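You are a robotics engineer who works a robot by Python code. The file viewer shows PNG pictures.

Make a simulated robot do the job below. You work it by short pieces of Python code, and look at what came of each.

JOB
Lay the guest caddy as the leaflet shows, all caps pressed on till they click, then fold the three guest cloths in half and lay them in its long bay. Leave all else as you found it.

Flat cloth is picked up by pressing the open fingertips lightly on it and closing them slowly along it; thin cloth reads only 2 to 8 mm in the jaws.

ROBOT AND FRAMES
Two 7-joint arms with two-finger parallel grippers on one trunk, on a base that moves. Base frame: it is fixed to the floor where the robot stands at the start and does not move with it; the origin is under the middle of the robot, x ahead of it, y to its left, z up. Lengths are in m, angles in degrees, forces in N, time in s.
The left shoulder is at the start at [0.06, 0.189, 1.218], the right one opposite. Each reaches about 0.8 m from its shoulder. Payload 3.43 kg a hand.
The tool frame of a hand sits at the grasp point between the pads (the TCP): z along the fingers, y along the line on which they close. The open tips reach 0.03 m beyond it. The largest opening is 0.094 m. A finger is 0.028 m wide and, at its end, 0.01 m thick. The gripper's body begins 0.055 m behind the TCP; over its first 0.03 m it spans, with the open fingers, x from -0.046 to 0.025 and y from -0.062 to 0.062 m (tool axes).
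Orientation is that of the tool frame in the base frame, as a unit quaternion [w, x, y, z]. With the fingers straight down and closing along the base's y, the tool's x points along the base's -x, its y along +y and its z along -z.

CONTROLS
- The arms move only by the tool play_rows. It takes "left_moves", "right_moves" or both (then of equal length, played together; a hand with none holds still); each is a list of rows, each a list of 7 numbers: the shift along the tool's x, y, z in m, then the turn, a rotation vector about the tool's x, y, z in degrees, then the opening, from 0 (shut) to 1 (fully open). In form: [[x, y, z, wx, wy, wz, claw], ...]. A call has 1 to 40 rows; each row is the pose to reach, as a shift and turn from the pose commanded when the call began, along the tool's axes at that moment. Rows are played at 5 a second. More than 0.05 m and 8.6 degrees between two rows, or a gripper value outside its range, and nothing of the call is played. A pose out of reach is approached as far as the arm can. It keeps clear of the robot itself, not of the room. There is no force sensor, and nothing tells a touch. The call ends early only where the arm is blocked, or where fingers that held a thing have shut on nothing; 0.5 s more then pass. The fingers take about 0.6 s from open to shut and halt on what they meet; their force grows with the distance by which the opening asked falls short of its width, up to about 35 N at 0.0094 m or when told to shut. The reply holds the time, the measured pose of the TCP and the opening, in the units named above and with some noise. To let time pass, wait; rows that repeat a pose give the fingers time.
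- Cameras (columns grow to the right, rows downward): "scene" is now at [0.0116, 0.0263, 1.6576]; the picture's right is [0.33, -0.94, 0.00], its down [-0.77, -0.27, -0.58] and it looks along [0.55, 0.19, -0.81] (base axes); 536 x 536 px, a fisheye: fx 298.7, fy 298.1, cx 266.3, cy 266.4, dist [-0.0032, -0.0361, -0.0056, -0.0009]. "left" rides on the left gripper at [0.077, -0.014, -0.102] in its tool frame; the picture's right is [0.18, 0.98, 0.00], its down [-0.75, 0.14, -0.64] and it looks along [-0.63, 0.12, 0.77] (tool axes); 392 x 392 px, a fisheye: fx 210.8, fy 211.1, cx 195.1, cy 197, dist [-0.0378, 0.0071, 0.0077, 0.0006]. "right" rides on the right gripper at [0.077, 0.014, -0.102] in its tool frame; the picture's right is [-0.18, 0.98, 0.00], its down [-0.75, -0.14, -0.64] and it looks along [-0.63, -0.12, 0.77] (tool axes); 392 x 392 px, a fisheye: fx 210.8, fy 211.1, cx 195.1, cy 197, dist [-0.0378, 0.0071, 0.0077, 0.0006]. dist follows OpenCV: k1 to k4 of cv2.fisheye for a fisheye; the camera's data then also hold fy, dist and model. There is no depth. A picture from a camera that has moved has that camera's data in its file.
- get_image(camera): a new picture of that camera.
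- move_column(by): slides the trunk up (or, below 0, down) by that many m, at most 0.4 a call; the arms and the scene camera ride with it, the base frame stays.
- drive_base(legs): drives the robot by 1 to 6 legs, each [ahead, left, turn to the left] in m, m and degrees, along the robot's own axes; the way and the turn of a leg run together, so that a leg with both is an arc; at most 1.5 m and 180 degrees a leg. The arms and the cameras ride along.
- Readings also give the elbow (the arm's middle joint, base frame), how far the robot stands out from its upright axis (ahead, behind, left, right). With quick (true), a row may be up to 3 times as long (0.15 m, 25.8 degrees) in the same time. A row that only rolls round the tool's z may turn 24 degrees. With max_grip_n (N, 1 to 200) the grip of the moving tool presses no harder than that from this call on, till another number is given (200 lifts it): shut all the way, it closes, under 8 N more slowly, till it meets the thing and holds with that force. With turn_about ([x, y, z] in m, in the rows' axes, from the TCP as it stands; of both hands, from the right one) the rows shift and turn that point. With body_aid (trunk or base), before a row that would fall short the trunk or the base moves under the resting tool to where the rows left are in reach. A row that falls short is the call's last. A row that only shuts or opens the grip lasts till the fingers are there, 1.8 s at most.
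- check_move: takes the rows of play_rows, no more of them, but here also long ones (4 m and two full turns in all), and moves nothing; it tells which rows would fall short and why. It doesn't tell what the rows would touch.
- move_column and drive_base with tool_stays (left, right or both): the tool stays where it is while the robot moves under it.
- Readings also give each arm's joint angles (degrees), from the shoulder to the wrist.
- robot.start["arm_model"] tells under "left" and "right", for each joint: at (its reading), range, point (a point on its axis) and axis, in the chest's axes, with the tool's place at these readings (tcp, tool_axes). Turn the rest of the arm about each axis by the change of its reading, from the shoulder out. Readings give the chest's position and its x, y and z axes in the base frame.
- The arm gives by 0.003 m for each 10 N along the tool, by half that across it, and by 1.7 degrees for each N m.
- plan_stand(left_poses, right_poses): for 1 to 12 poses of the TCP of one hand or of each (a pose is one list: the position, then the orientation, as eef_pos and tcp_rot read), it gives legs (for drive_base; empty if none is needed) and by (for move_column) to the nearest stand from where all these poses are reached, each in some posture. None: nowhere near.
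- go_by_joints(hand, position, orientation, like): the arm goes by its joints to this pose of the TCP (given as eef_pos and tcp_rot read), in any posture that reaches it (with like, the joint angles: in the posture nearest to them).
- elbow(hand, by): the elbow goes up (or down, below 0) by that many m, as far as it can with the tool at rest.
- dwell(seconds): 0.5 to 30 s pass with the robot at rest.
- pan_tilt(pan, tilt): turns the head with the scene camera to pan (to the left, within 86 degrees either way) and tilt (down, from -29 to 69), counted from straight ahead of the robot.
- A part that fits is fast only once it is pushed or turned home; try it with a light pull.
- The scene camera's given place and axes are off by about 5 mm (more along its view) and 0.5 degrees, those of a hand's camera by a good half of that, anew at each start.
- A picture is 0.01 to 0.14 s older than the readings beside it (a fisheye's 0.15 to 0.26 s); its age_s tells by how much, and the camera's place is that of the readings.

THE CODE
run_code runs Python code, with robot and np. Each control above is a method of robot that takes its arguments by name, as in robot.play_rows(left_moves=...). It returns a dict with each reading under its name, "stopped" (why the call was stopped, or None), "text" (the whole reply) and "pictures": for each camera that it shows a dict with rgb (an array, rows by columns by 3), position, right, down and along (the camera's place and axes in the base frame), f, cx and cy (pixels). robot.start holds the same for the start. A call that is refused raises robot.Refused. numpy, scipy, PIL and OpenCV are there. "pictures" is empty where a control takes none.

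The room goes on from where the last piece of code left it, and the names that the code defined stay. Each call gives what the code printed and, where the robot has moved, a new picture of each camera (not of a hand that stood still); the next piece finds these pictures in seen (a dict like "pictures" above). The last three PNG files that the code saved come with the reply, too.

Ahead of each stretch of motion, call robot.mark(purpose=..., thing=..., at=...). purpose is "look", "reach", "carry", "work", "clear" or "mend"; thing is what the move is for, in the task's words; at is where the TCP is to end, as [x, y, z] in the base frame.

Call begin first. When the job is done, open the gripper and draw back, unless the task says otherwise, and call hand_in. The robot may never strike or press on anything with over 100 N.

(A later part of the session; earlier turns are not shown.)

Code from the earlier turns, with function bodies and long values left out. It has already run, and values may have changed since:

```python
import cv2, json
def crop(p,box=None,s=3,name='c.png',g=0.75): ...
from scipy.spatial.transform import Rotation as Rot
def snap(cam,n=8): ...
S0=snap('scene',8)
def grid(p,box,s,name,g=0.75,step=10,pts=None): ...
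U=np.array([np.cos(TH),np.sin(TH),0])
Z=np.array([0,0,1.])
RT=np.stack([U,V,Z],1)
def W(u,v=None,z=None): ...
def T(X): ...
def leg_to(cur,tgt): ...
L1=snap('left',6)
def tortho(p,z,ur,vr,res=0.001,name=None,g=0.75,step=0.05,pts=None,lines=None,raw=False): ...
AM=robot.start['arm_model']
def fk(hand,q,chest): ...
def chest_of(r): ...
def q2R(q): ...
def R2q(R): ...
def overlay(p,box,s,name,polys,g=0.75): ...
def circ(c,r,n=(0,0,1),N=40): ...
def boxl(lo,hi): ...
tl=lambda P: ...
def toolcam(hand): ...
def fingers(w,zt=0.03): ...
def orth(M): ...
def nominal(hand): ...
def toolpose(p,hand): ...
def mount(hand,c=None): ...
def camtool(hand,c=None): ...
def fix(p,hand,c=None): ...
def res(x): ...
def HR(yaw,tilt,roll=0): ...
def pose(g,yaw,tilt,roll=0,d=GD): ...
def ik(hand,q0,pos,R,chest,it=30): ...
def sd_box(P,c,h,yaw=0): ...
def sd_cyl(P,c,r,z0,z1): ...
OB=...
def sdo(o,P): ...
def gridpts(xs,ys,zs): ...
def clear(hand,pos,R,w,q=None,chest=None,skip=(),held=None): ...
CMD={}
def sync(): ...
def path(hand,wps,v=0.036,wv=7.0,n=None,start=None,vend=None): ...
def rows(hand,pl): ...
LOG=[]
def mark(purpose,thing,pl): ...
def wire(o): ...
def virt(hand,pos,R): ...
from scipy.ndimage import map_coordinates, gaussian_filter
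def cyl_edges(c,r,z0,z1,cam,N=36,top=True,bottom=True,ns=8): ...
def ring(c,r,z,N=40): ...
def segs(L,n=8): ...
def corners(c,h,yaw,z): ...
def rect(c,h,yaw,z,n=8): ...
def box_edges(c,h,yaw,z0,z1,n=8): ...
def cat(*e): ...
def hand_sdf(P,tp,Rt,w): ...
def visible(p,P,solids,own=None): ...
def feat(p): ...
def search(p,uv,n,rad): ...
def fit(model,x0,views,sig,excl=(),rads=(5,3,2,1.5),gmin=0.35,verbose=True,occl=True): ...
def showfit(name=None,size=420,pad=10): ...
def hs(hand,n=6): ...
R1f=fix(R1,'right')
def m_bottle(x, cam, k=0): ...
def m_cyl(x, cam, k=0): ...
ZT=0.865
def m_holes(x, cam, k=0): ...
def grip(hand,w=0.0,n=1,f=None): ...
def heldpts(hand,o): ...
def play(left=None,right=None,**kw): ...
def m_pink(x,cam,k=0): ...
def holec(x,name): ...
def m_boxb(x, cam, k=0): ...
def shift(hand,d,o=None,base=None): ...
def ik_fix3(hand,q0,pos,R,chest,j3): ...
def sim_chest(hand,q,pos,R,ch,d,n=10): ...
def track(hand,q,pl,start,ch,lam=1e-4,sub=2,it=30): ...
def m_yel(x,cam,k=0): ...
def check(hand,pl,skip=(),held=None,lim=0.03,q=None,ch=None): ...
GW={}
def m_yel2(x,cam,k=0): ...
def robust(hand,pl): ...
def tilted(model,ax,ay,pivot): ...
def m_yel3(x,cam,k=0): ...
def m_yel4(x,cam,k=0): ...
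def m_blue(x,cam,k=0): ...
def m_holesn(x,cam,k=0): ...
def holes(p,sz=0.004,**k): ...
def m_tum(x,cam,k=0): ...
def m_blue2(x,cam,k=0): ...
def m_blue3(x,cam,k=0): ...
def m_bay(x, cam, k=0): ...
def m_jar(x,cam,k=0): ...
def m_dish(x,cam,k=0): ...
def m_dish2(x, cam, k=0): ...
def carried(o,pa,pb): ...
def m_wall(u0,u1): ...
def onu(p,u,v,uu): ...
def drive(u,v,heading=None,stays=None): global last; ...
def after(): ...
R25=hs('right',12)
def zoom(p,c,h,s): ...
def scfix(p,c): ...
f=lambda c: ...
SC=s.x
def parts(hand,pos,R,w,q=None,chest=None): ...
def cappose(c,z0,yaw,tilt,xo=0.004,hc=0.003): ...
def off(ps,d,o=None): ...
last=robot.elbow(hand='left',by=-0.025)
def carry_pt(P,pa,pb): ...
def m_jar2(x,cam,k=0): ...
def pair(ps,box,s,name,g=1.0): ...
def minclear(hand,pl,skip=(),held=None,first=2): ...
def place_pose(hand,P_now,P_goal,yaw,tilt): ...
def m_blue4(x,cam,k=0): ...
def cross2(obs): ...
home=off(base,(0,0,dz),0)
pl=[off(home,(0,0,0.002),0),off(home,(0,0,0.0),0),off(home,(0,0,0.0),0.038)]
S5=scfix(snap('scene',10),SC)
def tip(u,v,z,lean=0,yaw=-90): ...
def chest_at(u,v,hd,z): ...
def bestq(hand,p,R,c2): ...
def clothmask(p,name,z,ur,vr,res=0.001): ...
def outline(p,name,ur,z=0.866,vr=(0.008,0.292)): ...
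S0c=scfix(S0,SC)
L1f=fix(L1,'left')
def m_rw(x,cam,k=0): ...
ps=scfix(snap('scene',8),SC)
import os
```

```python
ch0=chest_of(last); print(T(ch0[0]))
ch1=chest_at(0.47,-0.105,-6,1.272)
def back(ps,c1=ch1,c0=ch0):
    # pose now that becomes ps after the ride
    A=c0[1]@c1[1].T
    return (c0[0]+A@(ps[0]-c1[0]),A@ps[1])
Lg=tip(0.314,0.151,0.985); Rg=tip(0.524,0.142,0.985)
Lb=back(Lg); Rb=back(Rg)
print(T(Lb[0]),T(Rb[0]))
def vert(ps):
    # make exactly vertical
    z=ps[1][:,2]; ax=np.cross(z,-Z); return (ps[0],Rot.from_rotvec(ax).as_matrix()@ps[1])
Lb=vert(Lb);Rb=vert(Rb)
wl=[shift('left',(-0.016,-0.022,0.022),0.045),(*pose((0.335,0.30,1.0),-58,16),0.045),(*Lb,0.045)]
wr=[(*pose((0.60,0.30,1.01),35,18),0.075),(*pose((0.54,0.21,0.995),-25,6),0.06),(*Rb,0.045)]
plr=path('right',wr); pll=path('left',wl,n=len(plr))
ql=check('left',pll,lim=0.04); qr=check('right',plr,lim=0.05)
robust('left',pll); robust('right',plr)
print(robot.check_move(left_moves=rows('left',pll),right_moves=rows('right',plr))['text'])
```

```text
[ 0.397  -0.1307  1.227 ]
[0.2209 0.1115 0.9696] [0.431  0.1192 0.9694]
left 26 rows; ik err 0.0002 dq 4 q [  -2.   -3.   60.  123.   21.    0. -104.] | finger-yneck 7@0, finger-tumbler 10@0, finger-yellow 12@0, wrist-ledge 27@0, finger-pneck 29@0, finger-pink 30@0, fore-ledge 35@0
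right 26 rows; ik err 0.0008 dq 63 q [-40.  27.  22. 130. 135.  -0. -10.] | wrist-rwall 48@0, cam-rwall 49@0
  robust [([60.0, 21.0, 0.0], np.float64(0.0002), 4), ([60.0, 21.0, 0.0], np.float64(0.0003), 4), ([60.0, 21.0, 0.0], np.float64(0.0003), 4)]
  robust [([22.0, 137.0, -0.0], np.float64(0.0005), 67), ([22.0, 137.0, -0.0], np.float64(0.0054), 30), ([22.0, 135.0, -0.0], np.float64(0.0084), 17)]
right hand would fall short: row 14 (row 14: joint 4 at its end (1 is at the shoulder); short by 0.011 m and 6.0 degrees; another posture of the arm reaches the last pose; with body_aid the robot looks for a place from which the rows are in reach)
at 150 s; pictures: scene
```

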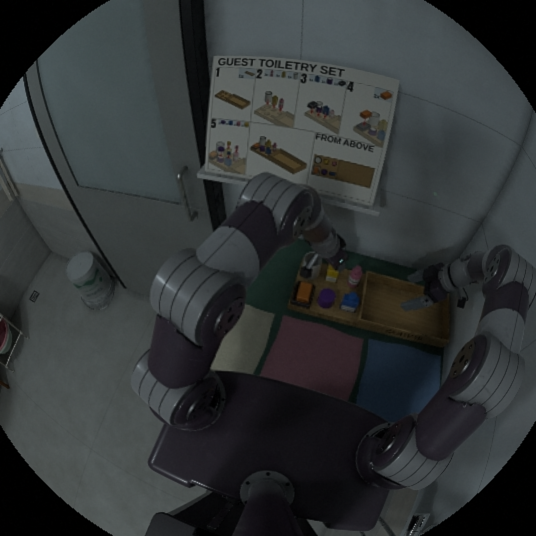

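```python
print(AM['right']['range'],AM['left']['range'])
def qtraj(hand,pl,ch=None,q=None,pr=True):
    ch=ch or chest_of(last); q=np.array(last[hand+'_joint angles']) if q is None else np.array(q,float); out=[]
    for i,(p,R,o) in enumerate(pl):
        q,e=ik(hand,q,p,R,ch); out.append(q.copy())
        if pr:
            pts,_,_,_=fk(hand,q,ch); print(i,np.round(T(p),3),np.round(q).astype(int),'%.4f'%e,'elbow',np.round(T(pts[3]),2))
    return out
qtraj('right',plr)
for nm,h,ps in [('pinkL','left',tip(0.314,0.151,0.865)),('pinkR','right',tip(0.524,0.142,0.865)),('pinkLup','left',tip(0.314,0.151,0.995)),('pinkRup','right',tip(0.524,0.142,0.995)),('bayL','left',tip(0.55,0.44,0.88)),('bayR','right',tip(0.755,0.44,0.88)),('bayLup','left',tip(0.55,0.40,0.99)),('bayRup','right',tip(0.755,0.40,0.99)),('creamL','left',tip(0.045,0.146,0.865)),('creamR','right',tip(0.248,0.146,0.865)),('creamRup','right',tip(0.248,0.146,0.99)),('blueL','left',tip(0.53,0.147,0.865)),('blueR','right',tip(0.74,0.147,0.865)),('blueRup','right',tip(0.74,0.147,0.99))]:
    print(nm,bestq(h,ps[0],ps[1],ch1))
pts,_,_,_=fk('right',last['right_joint angles'],ch0); print(T(pts))
```

```text
[[-129.0, 129.0], [-18.0, 155.0], [-26.0, 95.0], [2.0, 147.0], [-164.0, 164.0], [-115.0, 55.0], [-172.0, 172.0]] [[-129.0, 129.0], [-18.0, 155.0], [-26.0, 95.0], [2.0, 147.0], [-164.0, 164.0], [-115.0, 55.0], [-172.0, 172.0]]
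0 [0.638 0.372 1.011] [  18   35   35   71   39   50 -124] 0.0000 elbow [0.67 0.16 1.38]
1 [0.633 0.359 1.015] [  17   29   38   76   41   44 -120] 0.0000 elbow [0.66 0.15 1.39]
2 [0.628 0.346 1.019] [  16   24   40   82   43   39 -116] 0.0000 elbow [0.66 0.14 1.41]
3 [0.622 0.334 1.022] [  15   20   41   87   45   34 -111] 0.0000 elbow [0.65 0.13 1.42]
4 [0.617 0.322 1.025] [  13   16   42   92   46   29 -105] 0.0000 elbow [0.64 0.12 1.43]
5 [0.611 0.31  1.026] [ 11  13  43  96  47  24 -98] 0.0000 elbow [0.63 0.11 1.44]
6 [0.605 0.299 1.027] [  9  11  42 101  47  19 -91] 0.0000 elbow [0.62 0.1  1.45]
7 [0.599 0.288 1.027] [  6  11  40 106  47  15 -83] 0.0000 elbow [0.61 0.1  1.46]
8 [0.593 0.278 1.026] [  4  12  37 110  46  12 -74] 0.0001 elbow [0.61 0.1  1.46]
9 [0.587 0.268 1.025] [  2  13  32 115  46   9 -65] 0.0001 elbow [0.6  0.1  1.47]
10 [0.58  0.258 1.024] [  0  17  25 121  45   6 -56] 0.0002 elbow [0.59 0.1  1.47]
11 [0.573 0.249 1.022] [ -3  23  15 128  44   3 -46] 0.0001 elbow [0.58 0.11 1.48]
12 [0.566 0.24  1.02 ] [ -5  34  -5 141  44   0 -37] 0.0002 elbow [0.58 0.12 1.48]
13 [0.559 0.23  1.018] [ -8  38 -12 145 107  -1 -91] 0.0008 elbow [0.57 0.12 1.48]
14 [0.551 0.221 1.016] [-10  38 -12 146 122  -3 -97] 0.0002 elbow [0.56 0.12 1.48]
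15 [0.542 0.211 1.014] [-13  38 -12 146 129  -5 -95] 0.0002 elbow [0.55 0.12 1.48]
16 [0.533 0.202 1.011] [-15  38 -12 146 130  -5 -86] 0.0001 elbow [0.54 0.12 1.48]
17 [0.523 0.192 1.008] [-18  38 -11 147 125  -5 -73] 0.0002 elbow [0.53 0.12 1.48]
18 [0.512 0.182 1.004] [-20  37  -8 146 120  -4 -58] 0.0001 elbow [0.52 0.12 1.48]
19 [0.501 0.172 1.   ] [-23  35  -2 144 117  -4 -45] 0.0002 elbow [0.51 0.11 1.47]
20 [0.489 0.162 0.995] [-26  32   5 140 117  -3 -36] 0.0001 elbow [0.5  0.11 1.47]
21 [0.476 0.152 0.989] [-29  29  11 138 120  -3 -29] 0.0001 elbow [0.49 0.11 1.46]
22 [0.463 0.142 0.984] [-33  28  16 135 124  -2 -23] 0.0001 elbow [0.48 0.1  1.46]
23 [0.449 0.132 0.978] [-36  27  19 133 128  -1 -17] 0.0000 elbow [0.47 0.1  1.45]
24 [0.436 0.123 0.972] [-39  27  22 131 133  -1 -12] 0.0000 elbow [0.46 0.09 1.45]
25 [0.431 0.119 0.969] [-40  27  22 130 135   0 -10] 0.0001 elbow [0.45 0.09 1.44]
pinkL 0..93 J2 32 J4 108 J6 -20
pinkR -20..93 J2 43 J4 108 J6 -11
pinkLup 40..60 J2 -6 J4 123 J6 3
pinkRup 0..80 J2 13 J4 119 J6 6
bayL -20..20 J2 81 J4 53 J6 44
bayR -20..40 J2 69 J4 48 J6 41
bayLup -20..40 J2 50 J4 64 J6 44
bayRup -20..60 J2 46 J4 73 J6 39
creamL -20..93 J2 43 J4 97 J6 -1
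creamR -20..60 J2 65 J4 65 J6 29
creamRup -20..60 J2 45 J4 75 J6 38
blueL -20..93 J2 43 J4 98 J6 -1
blueR -20..93 J2 43 J4 113 J6 -16
blueRup 20..60 J2 13 J4 125 J6 1
[[ 0.5882 -0.0764  1.127 ]
 [ 0.5884 -0.0762  1.227 ]
 [ 0.6218  0.0173  1.3509]
 [ 0.6762  0.1696  1.3666]
 [ 0.704   0.2477  1.3238]
 [ 0.7443  0.3612  1.1848]
 [ 0.7096  0.3674  1.1243]]
at 150 s; pictures: none, as the robot has not moved
```

```python
def j3range(hand,p,R,c2):
    d=c2[1].T@(p-c2[0])-[0.06,0.189 if hand=='left' else -0.189,0]; az=np.degrees(np.arctan2(d[1],d[0])); s=1 if hand=='left' else -1
    ok=[]; q0=[az,20,0,90,0,20,-90+az]
    for j3 in(-24,-12,0,12,24,36,48,60,72,84,94):
        q,e=ik_fix3(hand,[s*az,20,j3,90,0,20,s*(-90-az)],p,R,c2,j3)
        if e<0.001: ok.append(j3)
    return (ok[0],ok[-1]) if ok else None
PS=[('pinkL','left',tip(0.314,0.151,0.865)),('pinkR','right',tip(0.524,0.142,0.865)),('pinkLup','left',tip(0.314,0.151,0.995)),('pinkRup','right',tip(0.524,0.142,0.995)),('bayL','left',tip(0.55,0.44,0.88)),('bayR','right',tip(0.755,0.44,0.88)),('bayLup','left',tip(0.55,0.42,0.96)),('bayRup','right',tip(0.755,0.42,0.96)),('creamL','left',tip(0.045,0.146,0.865)),('creamR','right',tip(0.248,0.146,0.865)),('creamRup','right',tip(0.248,0.146,0.99)),('blueL','left',tip(0.53,0.147,0.865)),('blueR','right',tip(0.74,0.147,0.865)),('blueRup','right',tip(0.74,0.147,0.99))]
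for z in (1.27,1.30,1.33):
    c=chest_at(0.47,-0.105,-6,z)
    print(z,[(nm,j3range(h,ps[0],ps[1],c)) for nm,h,ps in PS])
wl=[shift('left',(-0.016,-0.022,0.022),0.045),(*pose((0.352,0.315,1.005),-55,0),0.045),(*Lb,0.045)]
wr=[(*pose((0.615,0.325,1.005),52,0),0.08),(*pose((0.545,0.215,0.99),-25,0),0.06),(*Rb,0.045)]
plr=path('right',wr); pll=path('left',wl,n=len(plr))
ql=check('left',pll,lim=0.04); qr=check('right',plr,lim=0.05)
robust('left',pll); robust('right',plr)
print(robot.check_move(left_moves=rows('left',pll),right_moves=rows('right',plr))['text'])
```

```text
1.27 [('pinkL', (0, 94)), ('pinkR', (-24, 94)), ('pinkLup', (24, 60)), ('pinkRup', (0, 72)), ('bayL', (-24, 24)), ('bayR', (-24, 48)), ('bayLup', (-24, 36)), ('bayRup', (-24, 60)), ('creamL', (-24, 94)), ('creamR', (-24, 72)), ('creamRup', (-24, 60)), ('blueL', (-24, 94)), ('blueR', (-12, 94)), ('blueRup', (12, 72))]
1.3 [('pinkL', (-12, 94)), ('pinkR', (-24, 94)), ('pinkLup', (24, 72)), ('pinkRup', (0, 84)), ('bayL', (-24, 24)), ('bayR', (-24, 36)), ('bayLup', (-24, 48)), ('bayRup', (-24, 60)), ('creamL', (-24, 94)), ('creamR', (-24, 60)), ('creamRup', (-24, 72)), ('blueL', (-24, 94)), ('blueR', (-24, 94)), ('blueRup', (0, 84))]
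1.33 [('pinkL', (-24, 94)), ('pinkR', (-24, 94)), ('pinkLup', (24, 84)), ('pinkRup', (-12, 94)), ('bayL', (-24, 12)), ('bayR', (-24, 36)), ('bayLup', (-24, 48)), ('bayRup', (-24, 60)), ('creamL', (-24, 94)), ('creamR', (-24, 60)), ('creamRup', (-24, 72)), ('blueL', (-24, 94)), ('blueR', (-24, 94)), ('blueRup', (0, 94))]
left 27 rows; ik err 0.0002 dq 9 q [ -2.  11.  44. 133.  -1.  -7. -81.] | finger-yneck 7@0, finger-tumbler 9@0, finger-yellow 13@0, wrist-ledge 28@0, finger-pneck 31@0, finger-pink 32@0, fore-ledge 36@0
right 27 rows; ik err 0.0002 dq 15 q [-40.   8.  51. 113.  -1.   9. 125.] | cam-rwall 49@0
  robust [([43.0, -1.0, -8.0], np.float64(0.0003), 9), ([43.0, -1.0, -8.0], np.float64(0.0004), 9), ([44.0, -1.0, -8.0], np.float64(0.0006), 9)]
  robust [([51.0, -1.0, 9.0], np.float64(0.0003), 15), ([50.0, -1.0, 9.0], np.float64(0.0003), 15), ([51.0, -1.0, 9.0], np.float64(0.0005), 15)]
every row is in reach
at 150 s; pictures: scene
```

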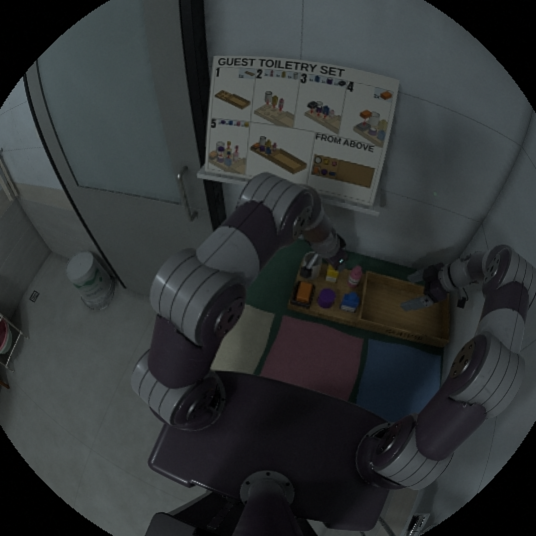

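```python
ch1=chest_at(0.47,-0.105,-6,1.29)
Lb=vert(back(tip(0.314,0.151,0.99),ch1,ch0)); Rb=vert(back(tip(0.524,0.142,0.99),ch1,ch0))
wl=[shift('left',(-0.016,-0.022,0.022),0.038),(*pose((0.352,0.315,1.005),-55,0),0.045),(*Lb,0.045)]
wr=[(*pose((0.615,0.325,1.005),52,0),0.08),(*pose((0.545,0.215,0.985),-25,0),0.06),(*Rb,0.045)]
plr=path('right',wr); pll=path('left',wl,n=len(plr))
ql=check('left',pll,lim=0.04); qr=check('right',plr,lim=0.05)
t=robot.check_move(left_moves=rows('left',pll),right_moves=rows('right',plr))['text']; print(t)
if 'every row' in t:
    mark('reach','pink guest cloth',tip(0.314,0.151,0.865)[0])
    r=play(left=pll,right=plr)
```

```text
left 27 rows; ik err 0.0002 dq 9 q [ -2.  16.  43. 132.  -0. -11. -82.] | finger-yneck 6@0, finger-tumbler 10@0, finger-yellow 13@0, wrist-ledge 28@0, finger-pneck 31@0, finger-pink 32@0, fore-ledge 36@0
right 27 rows; ik err 0.0002 dq 15 q [-40.  10.  52. 111.  -1.   7. 125.] | cam-rwall 49@0
every row is in reach
left t 156.3 G [0.2197 0.1114 0.9382] err mm [-1.2 -0.  -0.4] deg [-0.  -0.1  0.1] w 0.0439 q [-2.1, -3.3, 63.1, 120.2, -19.9, -0.1, -62.0]
right t 156.3 G [0.4301 0.1194 0.9385] err mm [-0.8  0.2  0.1] deg [ 0.   0.  -0.1] w 0.0445 q [-39.5, 15.7, 43.6, 116.8, -0.1, 3.8, 123.7]
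at 156 s; pictures: scene, right, left
```

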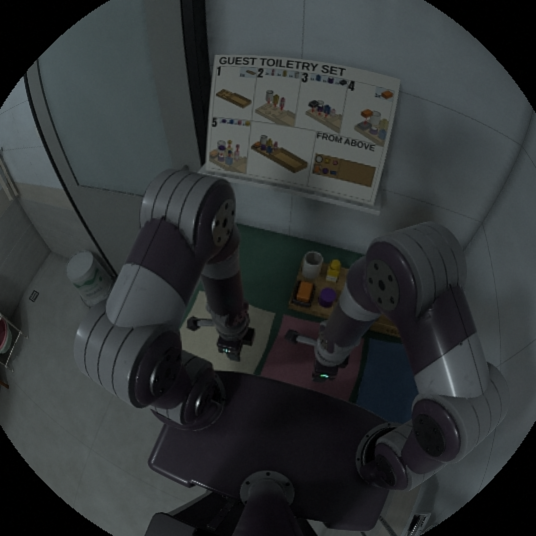

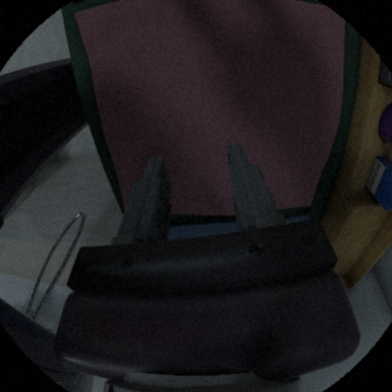

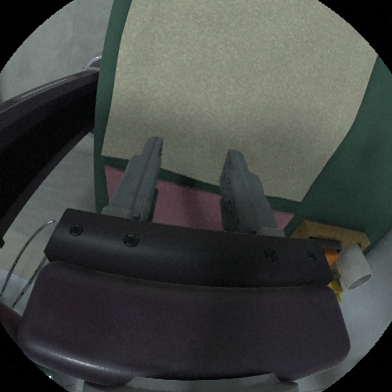

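```python
import re
seenb=[]
for t in LOG:
    m=re.search(r'robot x, y, heading[^\[]*\[([^\]]*)\]',t)
    if m:
        x,y,h=[float(a) for a in m.group(1).split(',')]
        b=(*np.round(T([x,y,0])[:2],3),h)
        if not seenb or np.abs(np.array(b)-seenb[-1]).max()>0.005: seenb.append(b); print(b, t[:160].replace('\n',' '))
print(last['stands out'])
pl_=hs('left',6); pr_=hs('right',6); crop(pl_,None,2,'a.png',0.5); crop(pr_,None,2,'b.png',0.5)
```

```text
(np.float64(0.401), np.float64(-0.083), 65.0) time_s: 7.9 left_eef_pos: [0.2776, 0.4759, 1.0035] left_tcp_rot: [0.16, -0.538, 0.821, 0.105] left_gripper_width: 0.061 left_joint angles: [18.4, 21.4, 37.2, 93
(np.float64(0.476), np.float64(-0.088), 65.2) time_s: 78.7 left_eef_pos: [0.2997, 0.4221, 0.9797] left_tcp_rot: [0.101, -0.542, 0.831, 0.068] left_gripper_width: 0.0686 left_joint angles: [23.2, 23.8, 38.6,
(np.float64(0.399), np.float64(-0.132), 65.0) time_s: 94.2 left_eef_pos: [0.209, 0.4144, 0.9803] left_tcp_rot: [0.101, -0.542, 0.831, 0.069] left_gripper_width: 0.0686 left_joint angles: [23.2, 24.3, 39.0, 
[0.31, 0.26, 0.28, 0.28]
at 156 s; pictures: a.png, b.png
```

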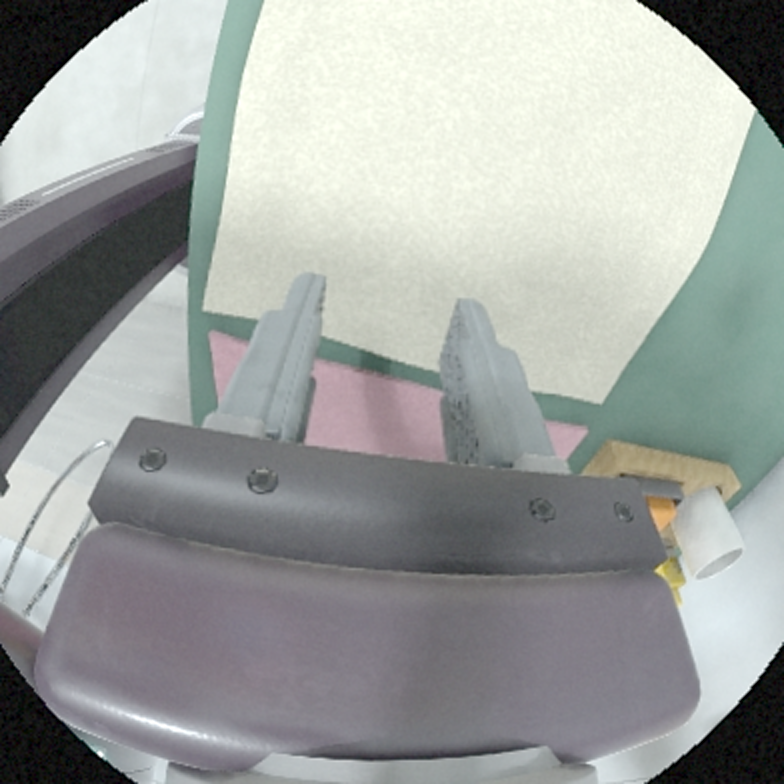

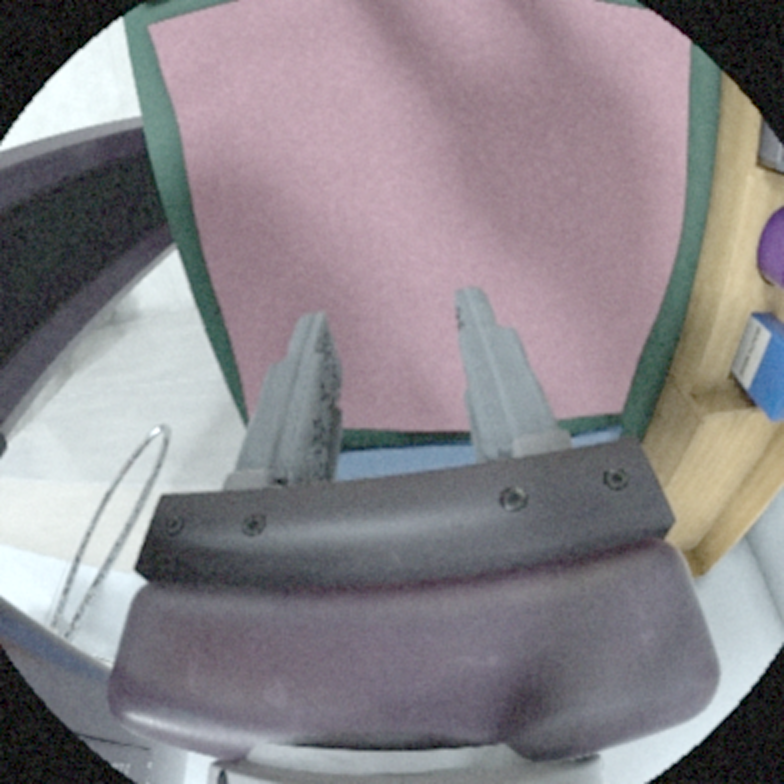

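```python
last=robot.move_column(by=float(1.29-last['chest position'][2])); LOG.append(last['text']); after()
drive(0.47,-0.105,60.4)
```

```text
t 157.6 base [ 0.3986 -0.1322] 65.0 chest z 1.2867 None {}
   left [0.2194 0.1117 1.0038] [-2.1, -2.9, 61.5, 121.4, -18.7, -0.2, -63.1]
   right [0.4298 0.1198 1.0036] [-39.5, 16.1, 42.2, 117.8, -0.3, 3.9, 124.0]
t 159.2 base [ 0.4651 -0.1057] 60.2 chest z 1.2869 None {}
   left [0.3103 0.1521 1.0041] [-2.1, -2.8, 61.4, 121.5, -18.8, -0.1, -63.1]
   right [0.5205 0.1435 1.004 ] [-39.5, 16.0, 42.2, 117.8, -0.1, 3.9, 123.8]
at 159 s; pictures: scene, right, left
```

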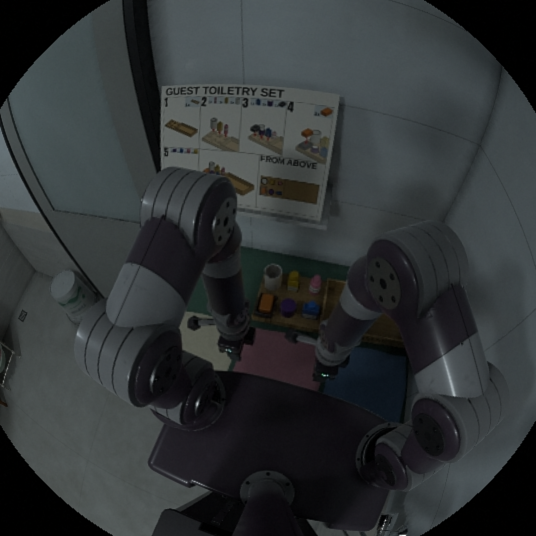

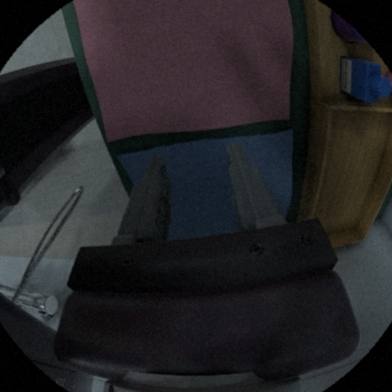

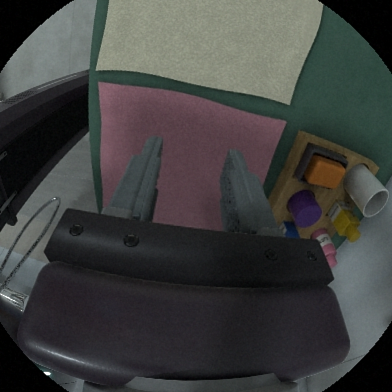

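```python
pl_=hs('left',8); pr_=hs('right',8)
tortho(pl_,0.866,(0.15,0.60),(-0.03,0.42),0.0005,'a.png',g=0.6); tortho(pr_,0.866,(0.35,0.85),(-0.03,0.52),0.0006,'b.png',g=0.6)
print(T(pl_['position']),T(pr_['position']))
```

```text
[0.2358 0.1398 1.1232] [0.4414 0.1574 1.1247]
at 159 s; pictures: a.png, b.png
```

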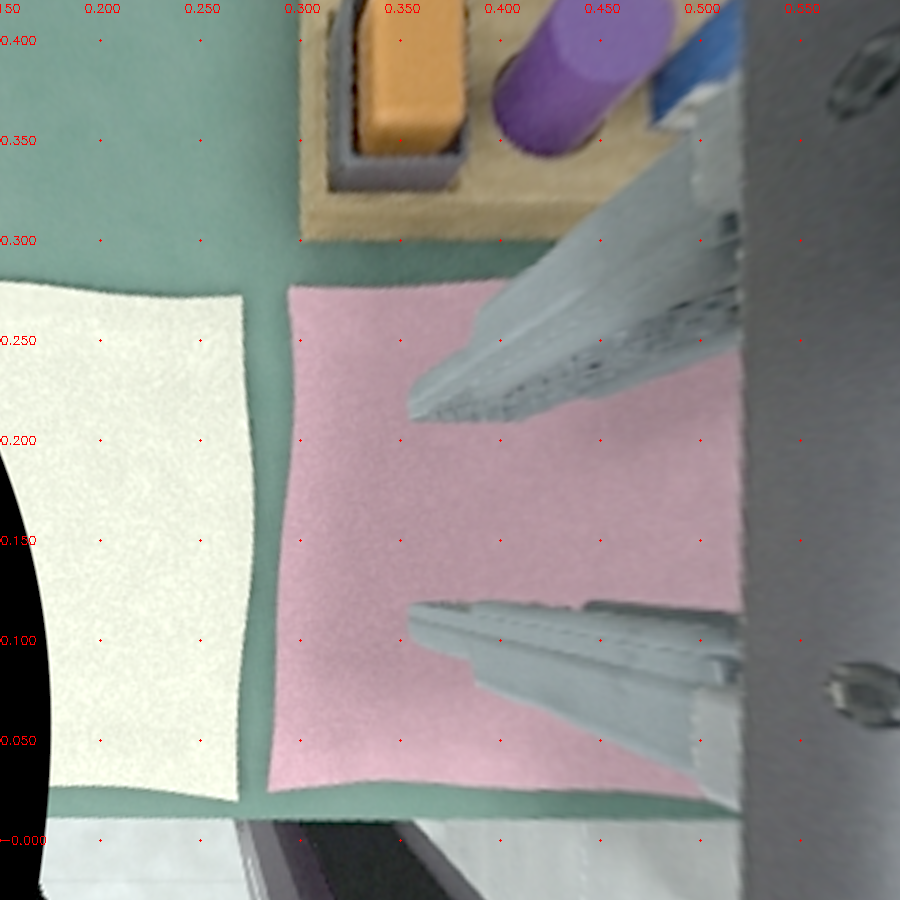

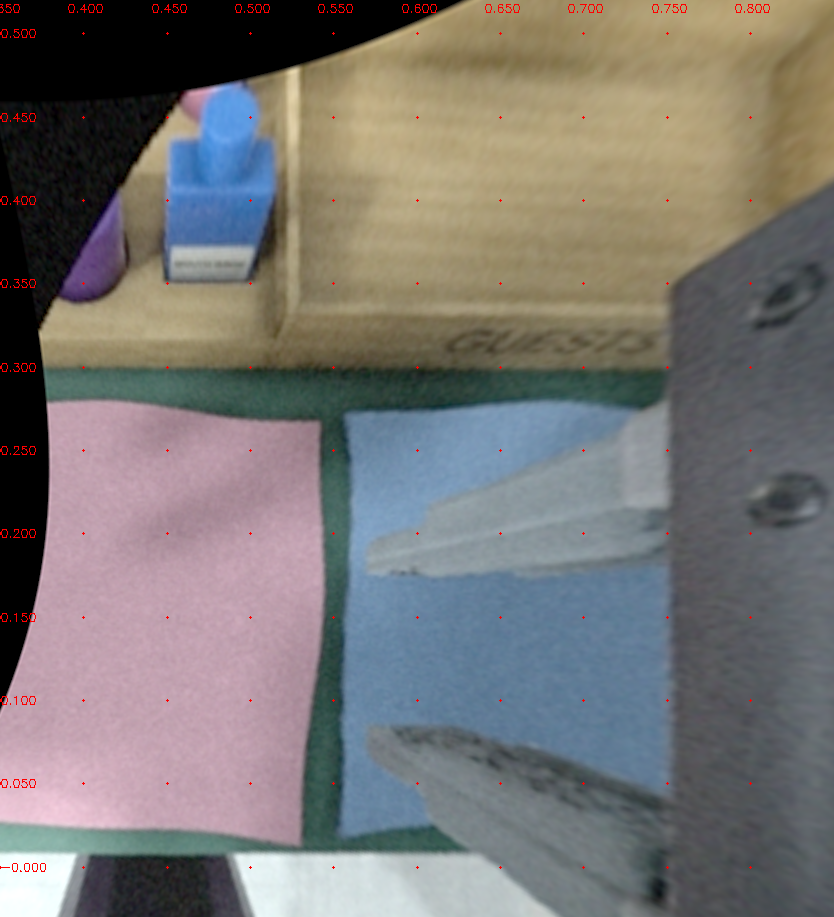

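```python
PL=(0.314,0.1515); PR=(0.520,0.1415)
def down(hand,uv,z,o=0.045,n=None):
    a=path(hand,[(*tip(*uv,z+0.012),o)],v=0.03,n=n)
    return a+[(*tip(*uv,z+0.006),o),(*tip(*uv,z+0.002),o),(*tip(*uv,z),o)]
pll=down('left',PL,0.864,n=5); plr=down('right',PR,0.864,n=5)
check('left',pll,skip=('table',)); check('right',plr,skip=('table',))
t=robot.check_move(left_moves=rows('left',pll),right_moves=rows('right',plr))['text']; print(t)
if 'every row' in t:
    mark('reach','pink guest cloth',pll)
    r=play(left=pll,right=plr,max_grip_n=35)
```

```text
left 8 rows; ik err 0.0002 dq 16 q [ -3.   9.  95.  81.  -1.  -5. -80.] | 
right 8 rows; ik err 0.0001 dq 6 q [-40.  40.  50.  99.   0.  -9. 124.] | 
every row is in reach
left t 161.2 G [0.313  0.1513 0.8765] err mm [-1.  -0.2  0.5] deg [ 0.  -0.   0.1] w 0.0439 q [-3.3, 12.6, 89.2, 86.1, 0.1, -8.0, -80.8]
right t 161.2 G [0.5188 0.1413 0.8776] err mm [-1.2 -0.2  1.6] deg [ 0.   0.  -0.1] w 0.0445 q [-39.9, 39.6, 50.5, 99.4, 0.3, -9.6, 123.8]
at 161 s; pictures: scene, right, left
```

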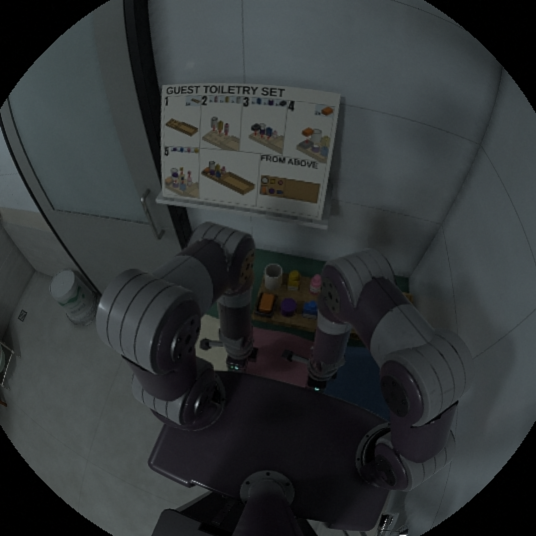

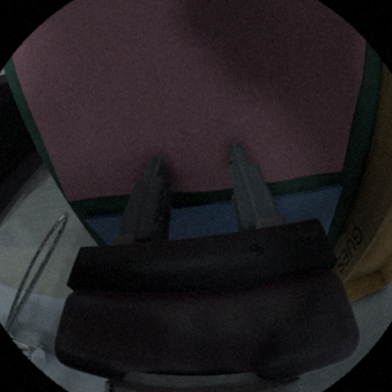

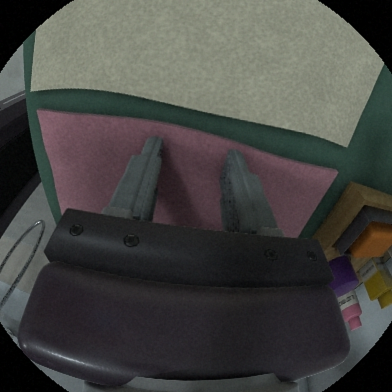

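```python
def look(n=8,s=3,box=(40,40,352,300)):
    out=[]
    for h in('left','right'):
        p=hs(h,n); print(h,'err',np.round(RT.T@(p['tp']-CMD[h][0])*1000,2),'tip',T(p['tp']+p['Rt'][:,2]*0.03),'w',p['reading'].get(h+'_gripper_width'))
        crop(p,box,s,'a.png' if h=='left' else 'b.png',0.6); out.append(p)
    return out
pl0,pr0=look()
```

```text
left err [-0.96 -0.24  0.53] tip [0.313  0.1513 0.8645] w None
right err [-1.16 -0.23  1.56] tip [0.5188 0.1413 0.8656] w None
at 161 s; pictures: a.png, b.png
```

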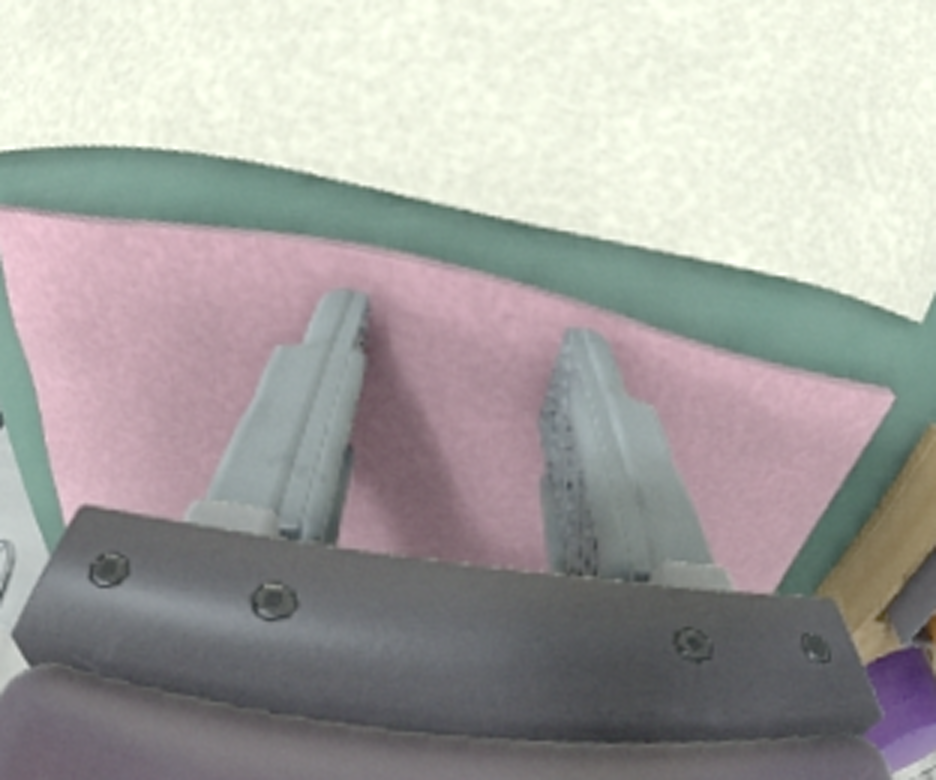

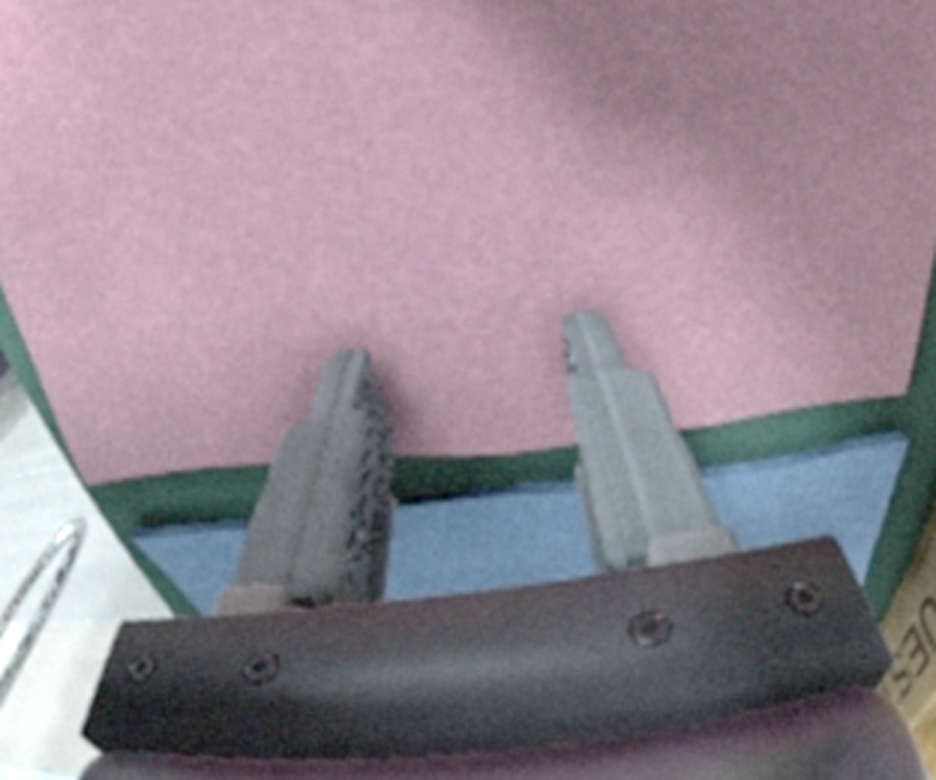

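```python
def pinch(hand,dz=0.0,o0=0.045):
    p,R=CMD[hand]; p=p+np.array([0,0,dz])
    os_=list(np.arange(o0-0.005,0.0139,-0.0052))
    return [(p,R,float(o)) for o in os_]+[(p,R,0.0),(p,R,0.0)]
pll=pinch('left',-0.0008); plr=pinch('right')
print([round(x[2],4) for x in pll])
mark('work','pink guest cloth',pll)
r=play(left=pll,right=plr)
pl1,pr1=look(6)
```

```text
[0.04, 0.0348, 0.0296, 0.0244, 0.0192, 0.014, 0.0, 0.0]
left t 165.3 G [0.3133 0.1511 0.8762] err mm [-0.7 -0.4  1. ] deg [-0.  0. -0.] w 0.0045 q [-3.4, 14.3, 87.8, 86.6, 0.4, -8.7, -81.0]
right t 165.3 G [0.5188 0.1417 0.8775] err mm [-1.2  0.2  1.5] deg [ 0.2  0.1 -0.2] w 0.0045 q [-39.8, 39.8, 50.6, 99.2, 0.2, -9.9, 123.8]
left err [-0.73 -0.38  0.97] tip [0.3133 0.1511 0.8642] w None
right err [-1.21  0.18  1.52] tip [0.5187 0.1418 0.8655] w None
at 165 s; pictures: scene, right, left, a.png, b.png
```

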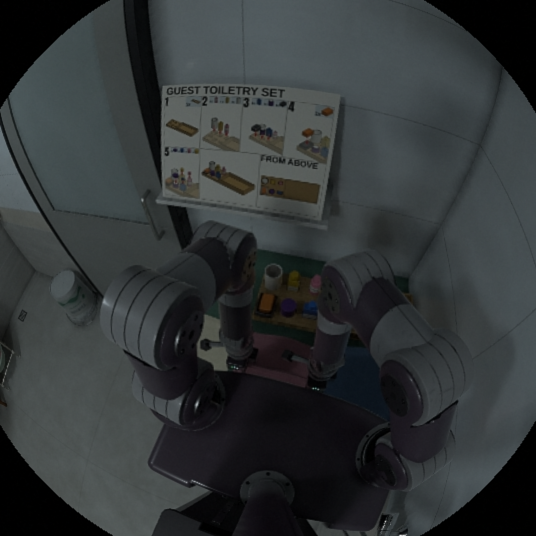

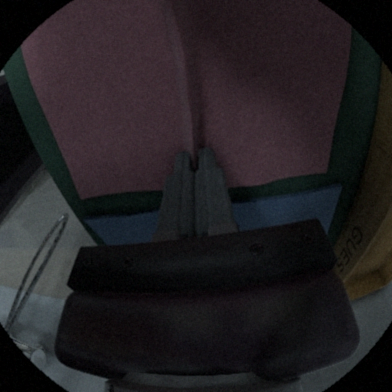

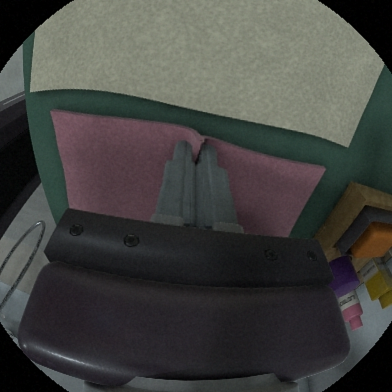

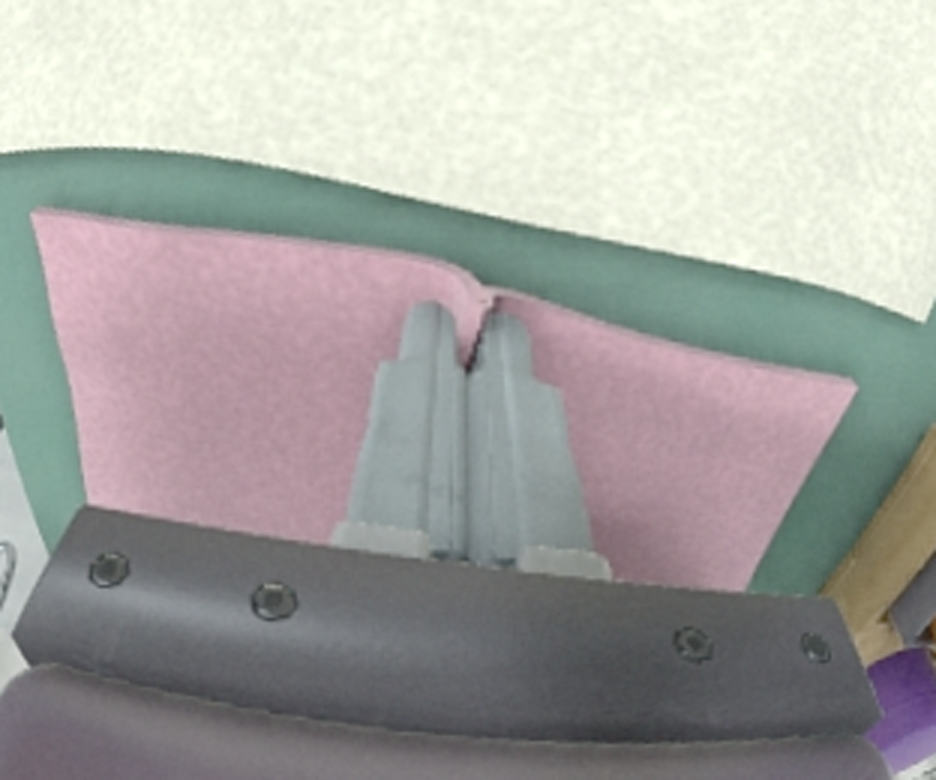

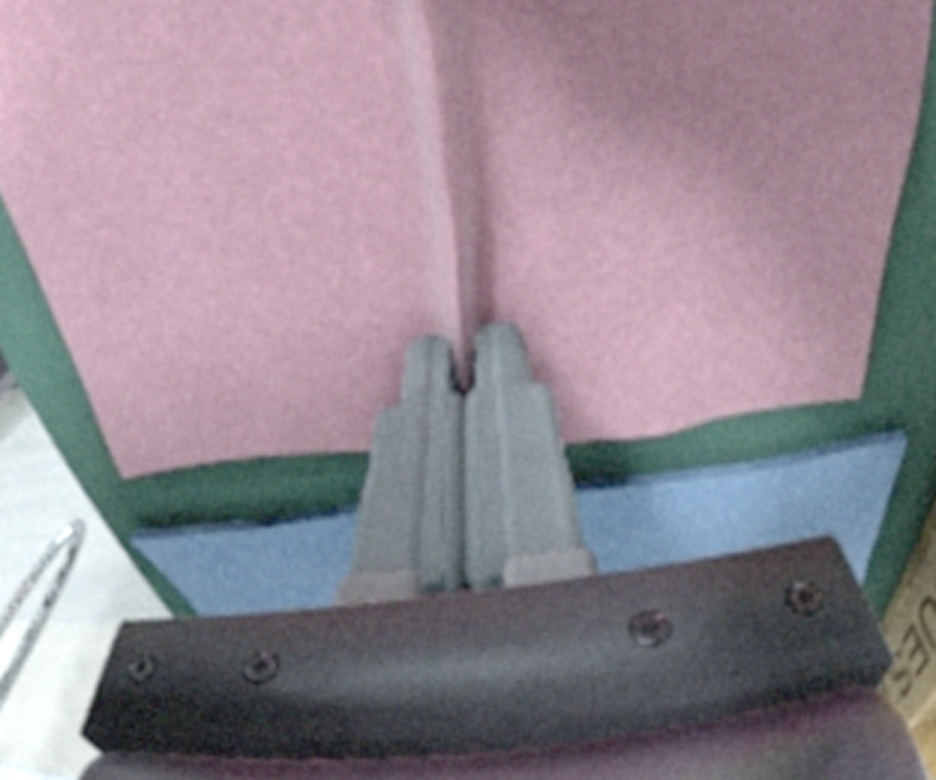

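```python
def two(wps,v=0.03,n=None,start=None):
    """wps: (uL,vL,uR,vR,z,lean,opening)"""
    wl=[(*tip(w[0],w[1],w[4],w[5]),w[6]) for w in wps]; wr=[(*tip(w[2],w[3],w[4],w[5]),w[6]) for w in wps]
    a=path('left',wl,v=v,n=n,start=None if start is None else start[0]); b=path('right',wr,v=v,n=len(a),start=None if start is None else start[1]); return a,b
D=np.hypot(0.206,0.010)
lift=[(0.314,0.1515,0.520,0.1415,0.90,0,0),(0.318,0.152,0.524,0.143,0.97,0,0),(0.37,0.165,0.576,0.160,1.005,0,0),(0.55,0.235,0.55+D,0.235,1.005,0,0)]
a1,b1=two(lift,v=0.026)
lay=[(0.55,0.30,0.55+D,0.30,1.0,0,0),(0.55,0.37,0.55+D,0.37,0.965,0,0),(0.55,0.42,0.55+D,0.42,0.91,0,0),(0.55,0.445,0.55+D,0.445,0.882,0,0)]
a2,b2=two(lay,v=0.02,start=(a1[-1],b1[-1]))
check('left',a1+a2,skip=('table',),lim=0.04); check('right',b1+b2,skip=('table',),lim=0.04)
print(len(a1),len(a2))
print(robot.check_move(left_moves=rows('left',a1+a2),right_moves=rows('right',b1+b2))['text'])
qtraj('left',a1+a2); qtraj('right',b1+b2)
```

```text
left 30 rows; ik err 0.0001 dq 7 q [-23.  79.  22.  27.   0.  53. -61.] | finger-bayB 14@29, finger-block 18@28, finger-bayL 19@26, fore-ledge 25@29, cam-pneck 27@29, fore2-ledge 32@29, elbow-ledge 37@29, body-pink 37@29, body-pneck 39@29
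right 30 rows; ik err 0.0002 dq 6 q [ 5. 76. 13. 49. -0. 42. 79.] | finger-bayB 14@29, body-rwall 23@17, elbow-rwall 26@15, wrist-rwall 27@17, fore-rwall 35@15, fore2-rwall 36@15
16 14
every row is in reach
0 [0.314 0.152 0.907] [ -3  11  87  89   0  -8 -80] 0.0000 elbow [0.31 0.15 1.38]
1 [0.314 0.152 0.931] [ -3   5  85  95   0  -6 -80] 0.0000 elbow [0.31 0.14 1.41]
2 [0.315 0.152 0.958] [ -4  -1  82 101   0  -3 -80] 0.0000 elbow [0.31 0.13 1.43]
3 [0.316 0.152 0.983] [ -4  -6  79 107   0   0 -80] 0.0001 elbow [0.31 0.12 1.46]
4 [0.319 0.152 1.003] [ -5 -10  75 111   0   3 -79] 0.0000 elbow [0.31 0.1  1.48]
5 [0.335 0.156 1.021] [-10 -12  72 113   0   7 -75] 0.0001 elbow [0.32 0.09 1.49]
6 [0.36  0.162 1.034] [-16 -12  69 112   0  11 -68] 0.0000 elbow [0.33 0.08 1.5 ]
7 [0.382 0.169 1.035] [-21 -10  68 109   0  13 -64] 0.0000 elbow [0.34 0.09 1.5 ]
8 [0.404 0.176 1.035] [-25  -7  67 106   0  14 -60] 0.0000 elbow [0.35 0.09 1.49]
9 [0.426 0.183 1.035] [-28  -5  66 102   0  16 -56] 0.0000 elbow [0.36 0.09 1.49]
10 [0.448 0.191 1.035] [-31  -1  65  98   0  19 -53] 0.0000 elbow [0.38 0.1  1.49]
11 [0.471 0.2   1.035] [-33   2  63  94   0  21 -51] 0.0000 elbow [0.39 0.1  1.48]
12 [0.494 0.21  1.035] [-36   6  61  89   0  24 -49] 0.0000 elbow [0.4  0.1  1.47]
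13 [0.518 0.221 1.035] [-37  10  59  84   0  27 -47] 0.0000 elbow [0.41 0.11 1.47]
14 [0.541 0.231 1.035] [-39  14  57  79   0  29 -45] 0.0000 elbow [0.43 0.11 1.46]
15 [0.55  0.235 1.035] [-39  16  56  77   0  31 -45] 0.0001 elbow [0.43 0.12 1.46]
16 [0.55  0.246 1.035] [-38  18  55  76   0  32 -46] 0.0000 elbow [0.43 0.12 1.45]
17 [0.55  0.267 1.034] [-36  21  53  73   0  33 -48] 0.0000 elbow [0.43 0.13 1.45]
18 [0.55  0.286 1.032] [-34  24  52  69   0  35 -50] 0.0000 elbow [0.43 0.15 1.44]
19 [0.55  0.305 1.029] [-33  27  50  66   0  37 -51] 0.0000 elbow [0.43 0.16 1.43]
20 [0.55  0.324 1.023] [-31  31  48  62   0  39 -53] 0.0000 elbow [0.43 0.17 1.42]
21 [0.55  0.342 1.014] [-30  36  46  58   0  40 -54] 0.0000 elbow [0.43 0.18 1.4 ]
22 [0.55  0.36  1.002] [-29  41  44  54   0  41 -56] 0.0000 elbow [0.43 0.19 1.39]
23 [0.55  0.375 0.991] [-27  45  41  51   0  43 -57] 0.0000 elbow [0.44 0.2  1.37]
24 [0.55  0.389 0.977] [-27  51  39  47   0  44 -57] 0.0000 elbow [0.44 0.21 1.35]
25 [0.55  0.402 0.962] [-26  56  36  43   0  45 -58] 0.0000 elbow [0.44 0.22 1.33]
26 [0.55  0.415 0.946] [-25  62  33  38   0  47 -59] 0.0000 elbow [0.44 0.23 1.31]
27 [0.55  0.428 0.931] [-24  69  29  33   0  49 -60] 0.0000 elbow [0.44 0.23 1.29]
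28 [0.55  0.44  0.917] [-24  76  24  29   0  51 -60] 0.0000 elbow [0.43 0.24 1.26]
29 [0.55  0.445 0.912] [-23  79  22  27   0  53 -61] 0.0000 elbow [0.43 0.24 1.25]
0 [0.52  0.142 0.908] [-40  37  50 101   0  -8 124] 0.0000 elbow [0.52 0.15 1.39]
1 [0.52  0.142 0.932] [-40  32  49 105   0  -7 124] 0.0000 elbow [0.52 0.14 1.41]
2 [0.521 0.142 0.959] [-40  27  48 109   0  -4 124] 0.0000 elbow [0.53 0.13 1.44]
3 [0.522 0.142 0.985] [-39  22  46 113   0  -1 123] 0.0000 elbow [0.54 0.12 1.46]
4 [0.525 0.143 1.004] [-39  19  44 116   0   2 123] 0.0001 elbow [0.55 0.11 1.48]
5 [0.543 0.149 1.022] [-35  15  43 119  -1   4 119] 0.0002 elbow [0.57 0.1  1.5 ]
6 [0.567 0.157 1.034] [-28  13  41 121   0   5 113] 0.0001 elbow [0.59 0.1  1.51]
7 [0.589 0.165 1.035] [-23  13  41 121   0   5 107] 0.0001 elbow [0.61 0.11 1.51]
8 [0.611 0.173 1.035] [-18  13  41 121   0   5 102] 0.0001 elbow [0.62 0.11 1.51]
9 [0.632 0.181 1.035] [-12  14  40 120   0   6  97] 0.0001 elbow [0.64 0.12 1.51]
10 [0.655 0.19  1.035] [ -7  15  40 119   0   7  91] 0.0000 elbow [0.66 0.12 1.5 ]
11 [0.677 0.2   1.035] [ -2  16  39 117   0   8  86] 0.0000 elbow [0.67 0.13 1.5 ]
12 [0.701 0.21  1.035] [  2  17  38 115   0  10  82] 0.0000 elbow [0.69 0.13 1.5 ]
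13 [0.725 0.22  1.035] [  7  19  37 112   0  12  77] 0.0000 elbow [0.7  0.13 1.5 ]
14 [0.747 0.231 1.035] [ 10  21  36 109   0  15  74] 0.0000 elbow [0.72 0.13 1.49]
15 [0.756 0.235 1.035] [ 12  22  35 108   0  15  72] 0.0002 elbow [0.72 0.13 1.49]
16 [0.756 0.246 1.035] [ 11  23  34 106   0  17  73] 0.0002 elbow [0.72 0.14 1.49]
17 [0.756 0.267 1.034] [ 10  26  33 102   0  20  74] 0.0000 elbow [0.72 0.15 1.48]
18 [0.756 0.286 1.032] [ 9 29 31 98  0 22 75] 0.0000 elbow [0.72 0.16 1.47]
19 [0.756 0.305 1.029] [ 9 32 29 94  0 24 76] 0.0000 elbow [0.72 0.17 1.47]
20 [0.756 0.324 1.023] [ 8 36 28 90  0 27 76] 0.0000 elbow [0.72 0.18 1.45]
21 [0.756 0.342 1.014] [ 7 40 27 85  0 28 77] 0.0000 elbow [0.72 0.19 1.44]
22 [0.756 0.36  1.002] [ 7 44 25 81  0 30 77] 0.0000 elbow [0.72 0.2  1.42]
23 [0.756 0.375 0.991] [ 6 48 24 76  0 32 78] 0.0000 elbow [0.72 0.21 1.41]
24 [0.756 0.389 0.977] [ 6 53 22 72  0 33 78] 0.0000 elbow [0.72 0.22 1.39]
25 [0.756 0.402 0.962] [ 6 58 21 67  0 35 78] 0.0000 elbow [0.72 0.22 1.37]
26 [0.756 0.415 0.946] [ 5 63 19 62  0 36 79] 0.0000 elbow [0.72 0.23 1.35]
27 [0.756 0.428 0.931] [ 5 68 17 57  0 38 79] 0.0000 elbow [0.72 0.24 1.33]
28 [0.756 0.44  0.917] [ 5 73 14 52  0 41 79] 0.0000 elbow [0.72 0.24 1.3 ]
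29 [0.756 0.445 0.912] [ 5 76 13 49  0 42 79] 0.0000 elbow [0.72 0.24 1.29]
at 165 s; pictures: scene
```

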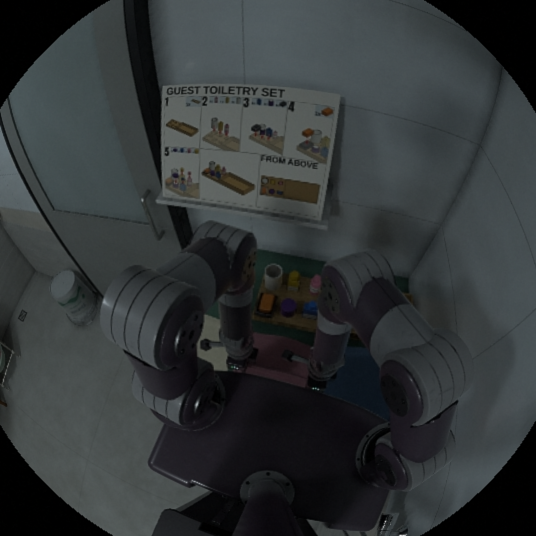

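```python
mark('work','pink guest cloth',a1)
r=play(left=a1,right=b1)
def views(n=6,g=0.6):
    L=hs('left',n); R_=hs('right',n); S=scfix(snap('scene',n),SC)
    crop(L,None,2,'a.png',g); crop(R_,None,2,'b.png',g); crop(S,(200,220,460,440),4,'s.png',0.7)
    return L,R_,S
L2,R2,S2=views()
```

```text
left t 169.6 G [0.5499 0.2342 1.0169] err mm [-0.1 -0.8 -0.1] deg [ 0.1 -0.  -0.1] w 0.0043 q [-39.5, 22.0, 45.0, 86.6, -0.2, 26.2, -44.5]
right t 169.6 G [0.7569 0.2343 1.0169] err mm [ 0.7 -0.7 -0.1] deg [ 0.1 -0.1 -0.1] w 0.0045 q [11.9, 21.6, 36.5, 107.1, -0.4, 14.5, 72.7]
at 170 s; pictures: scene, right, left, a.png, b.png, s.png
```

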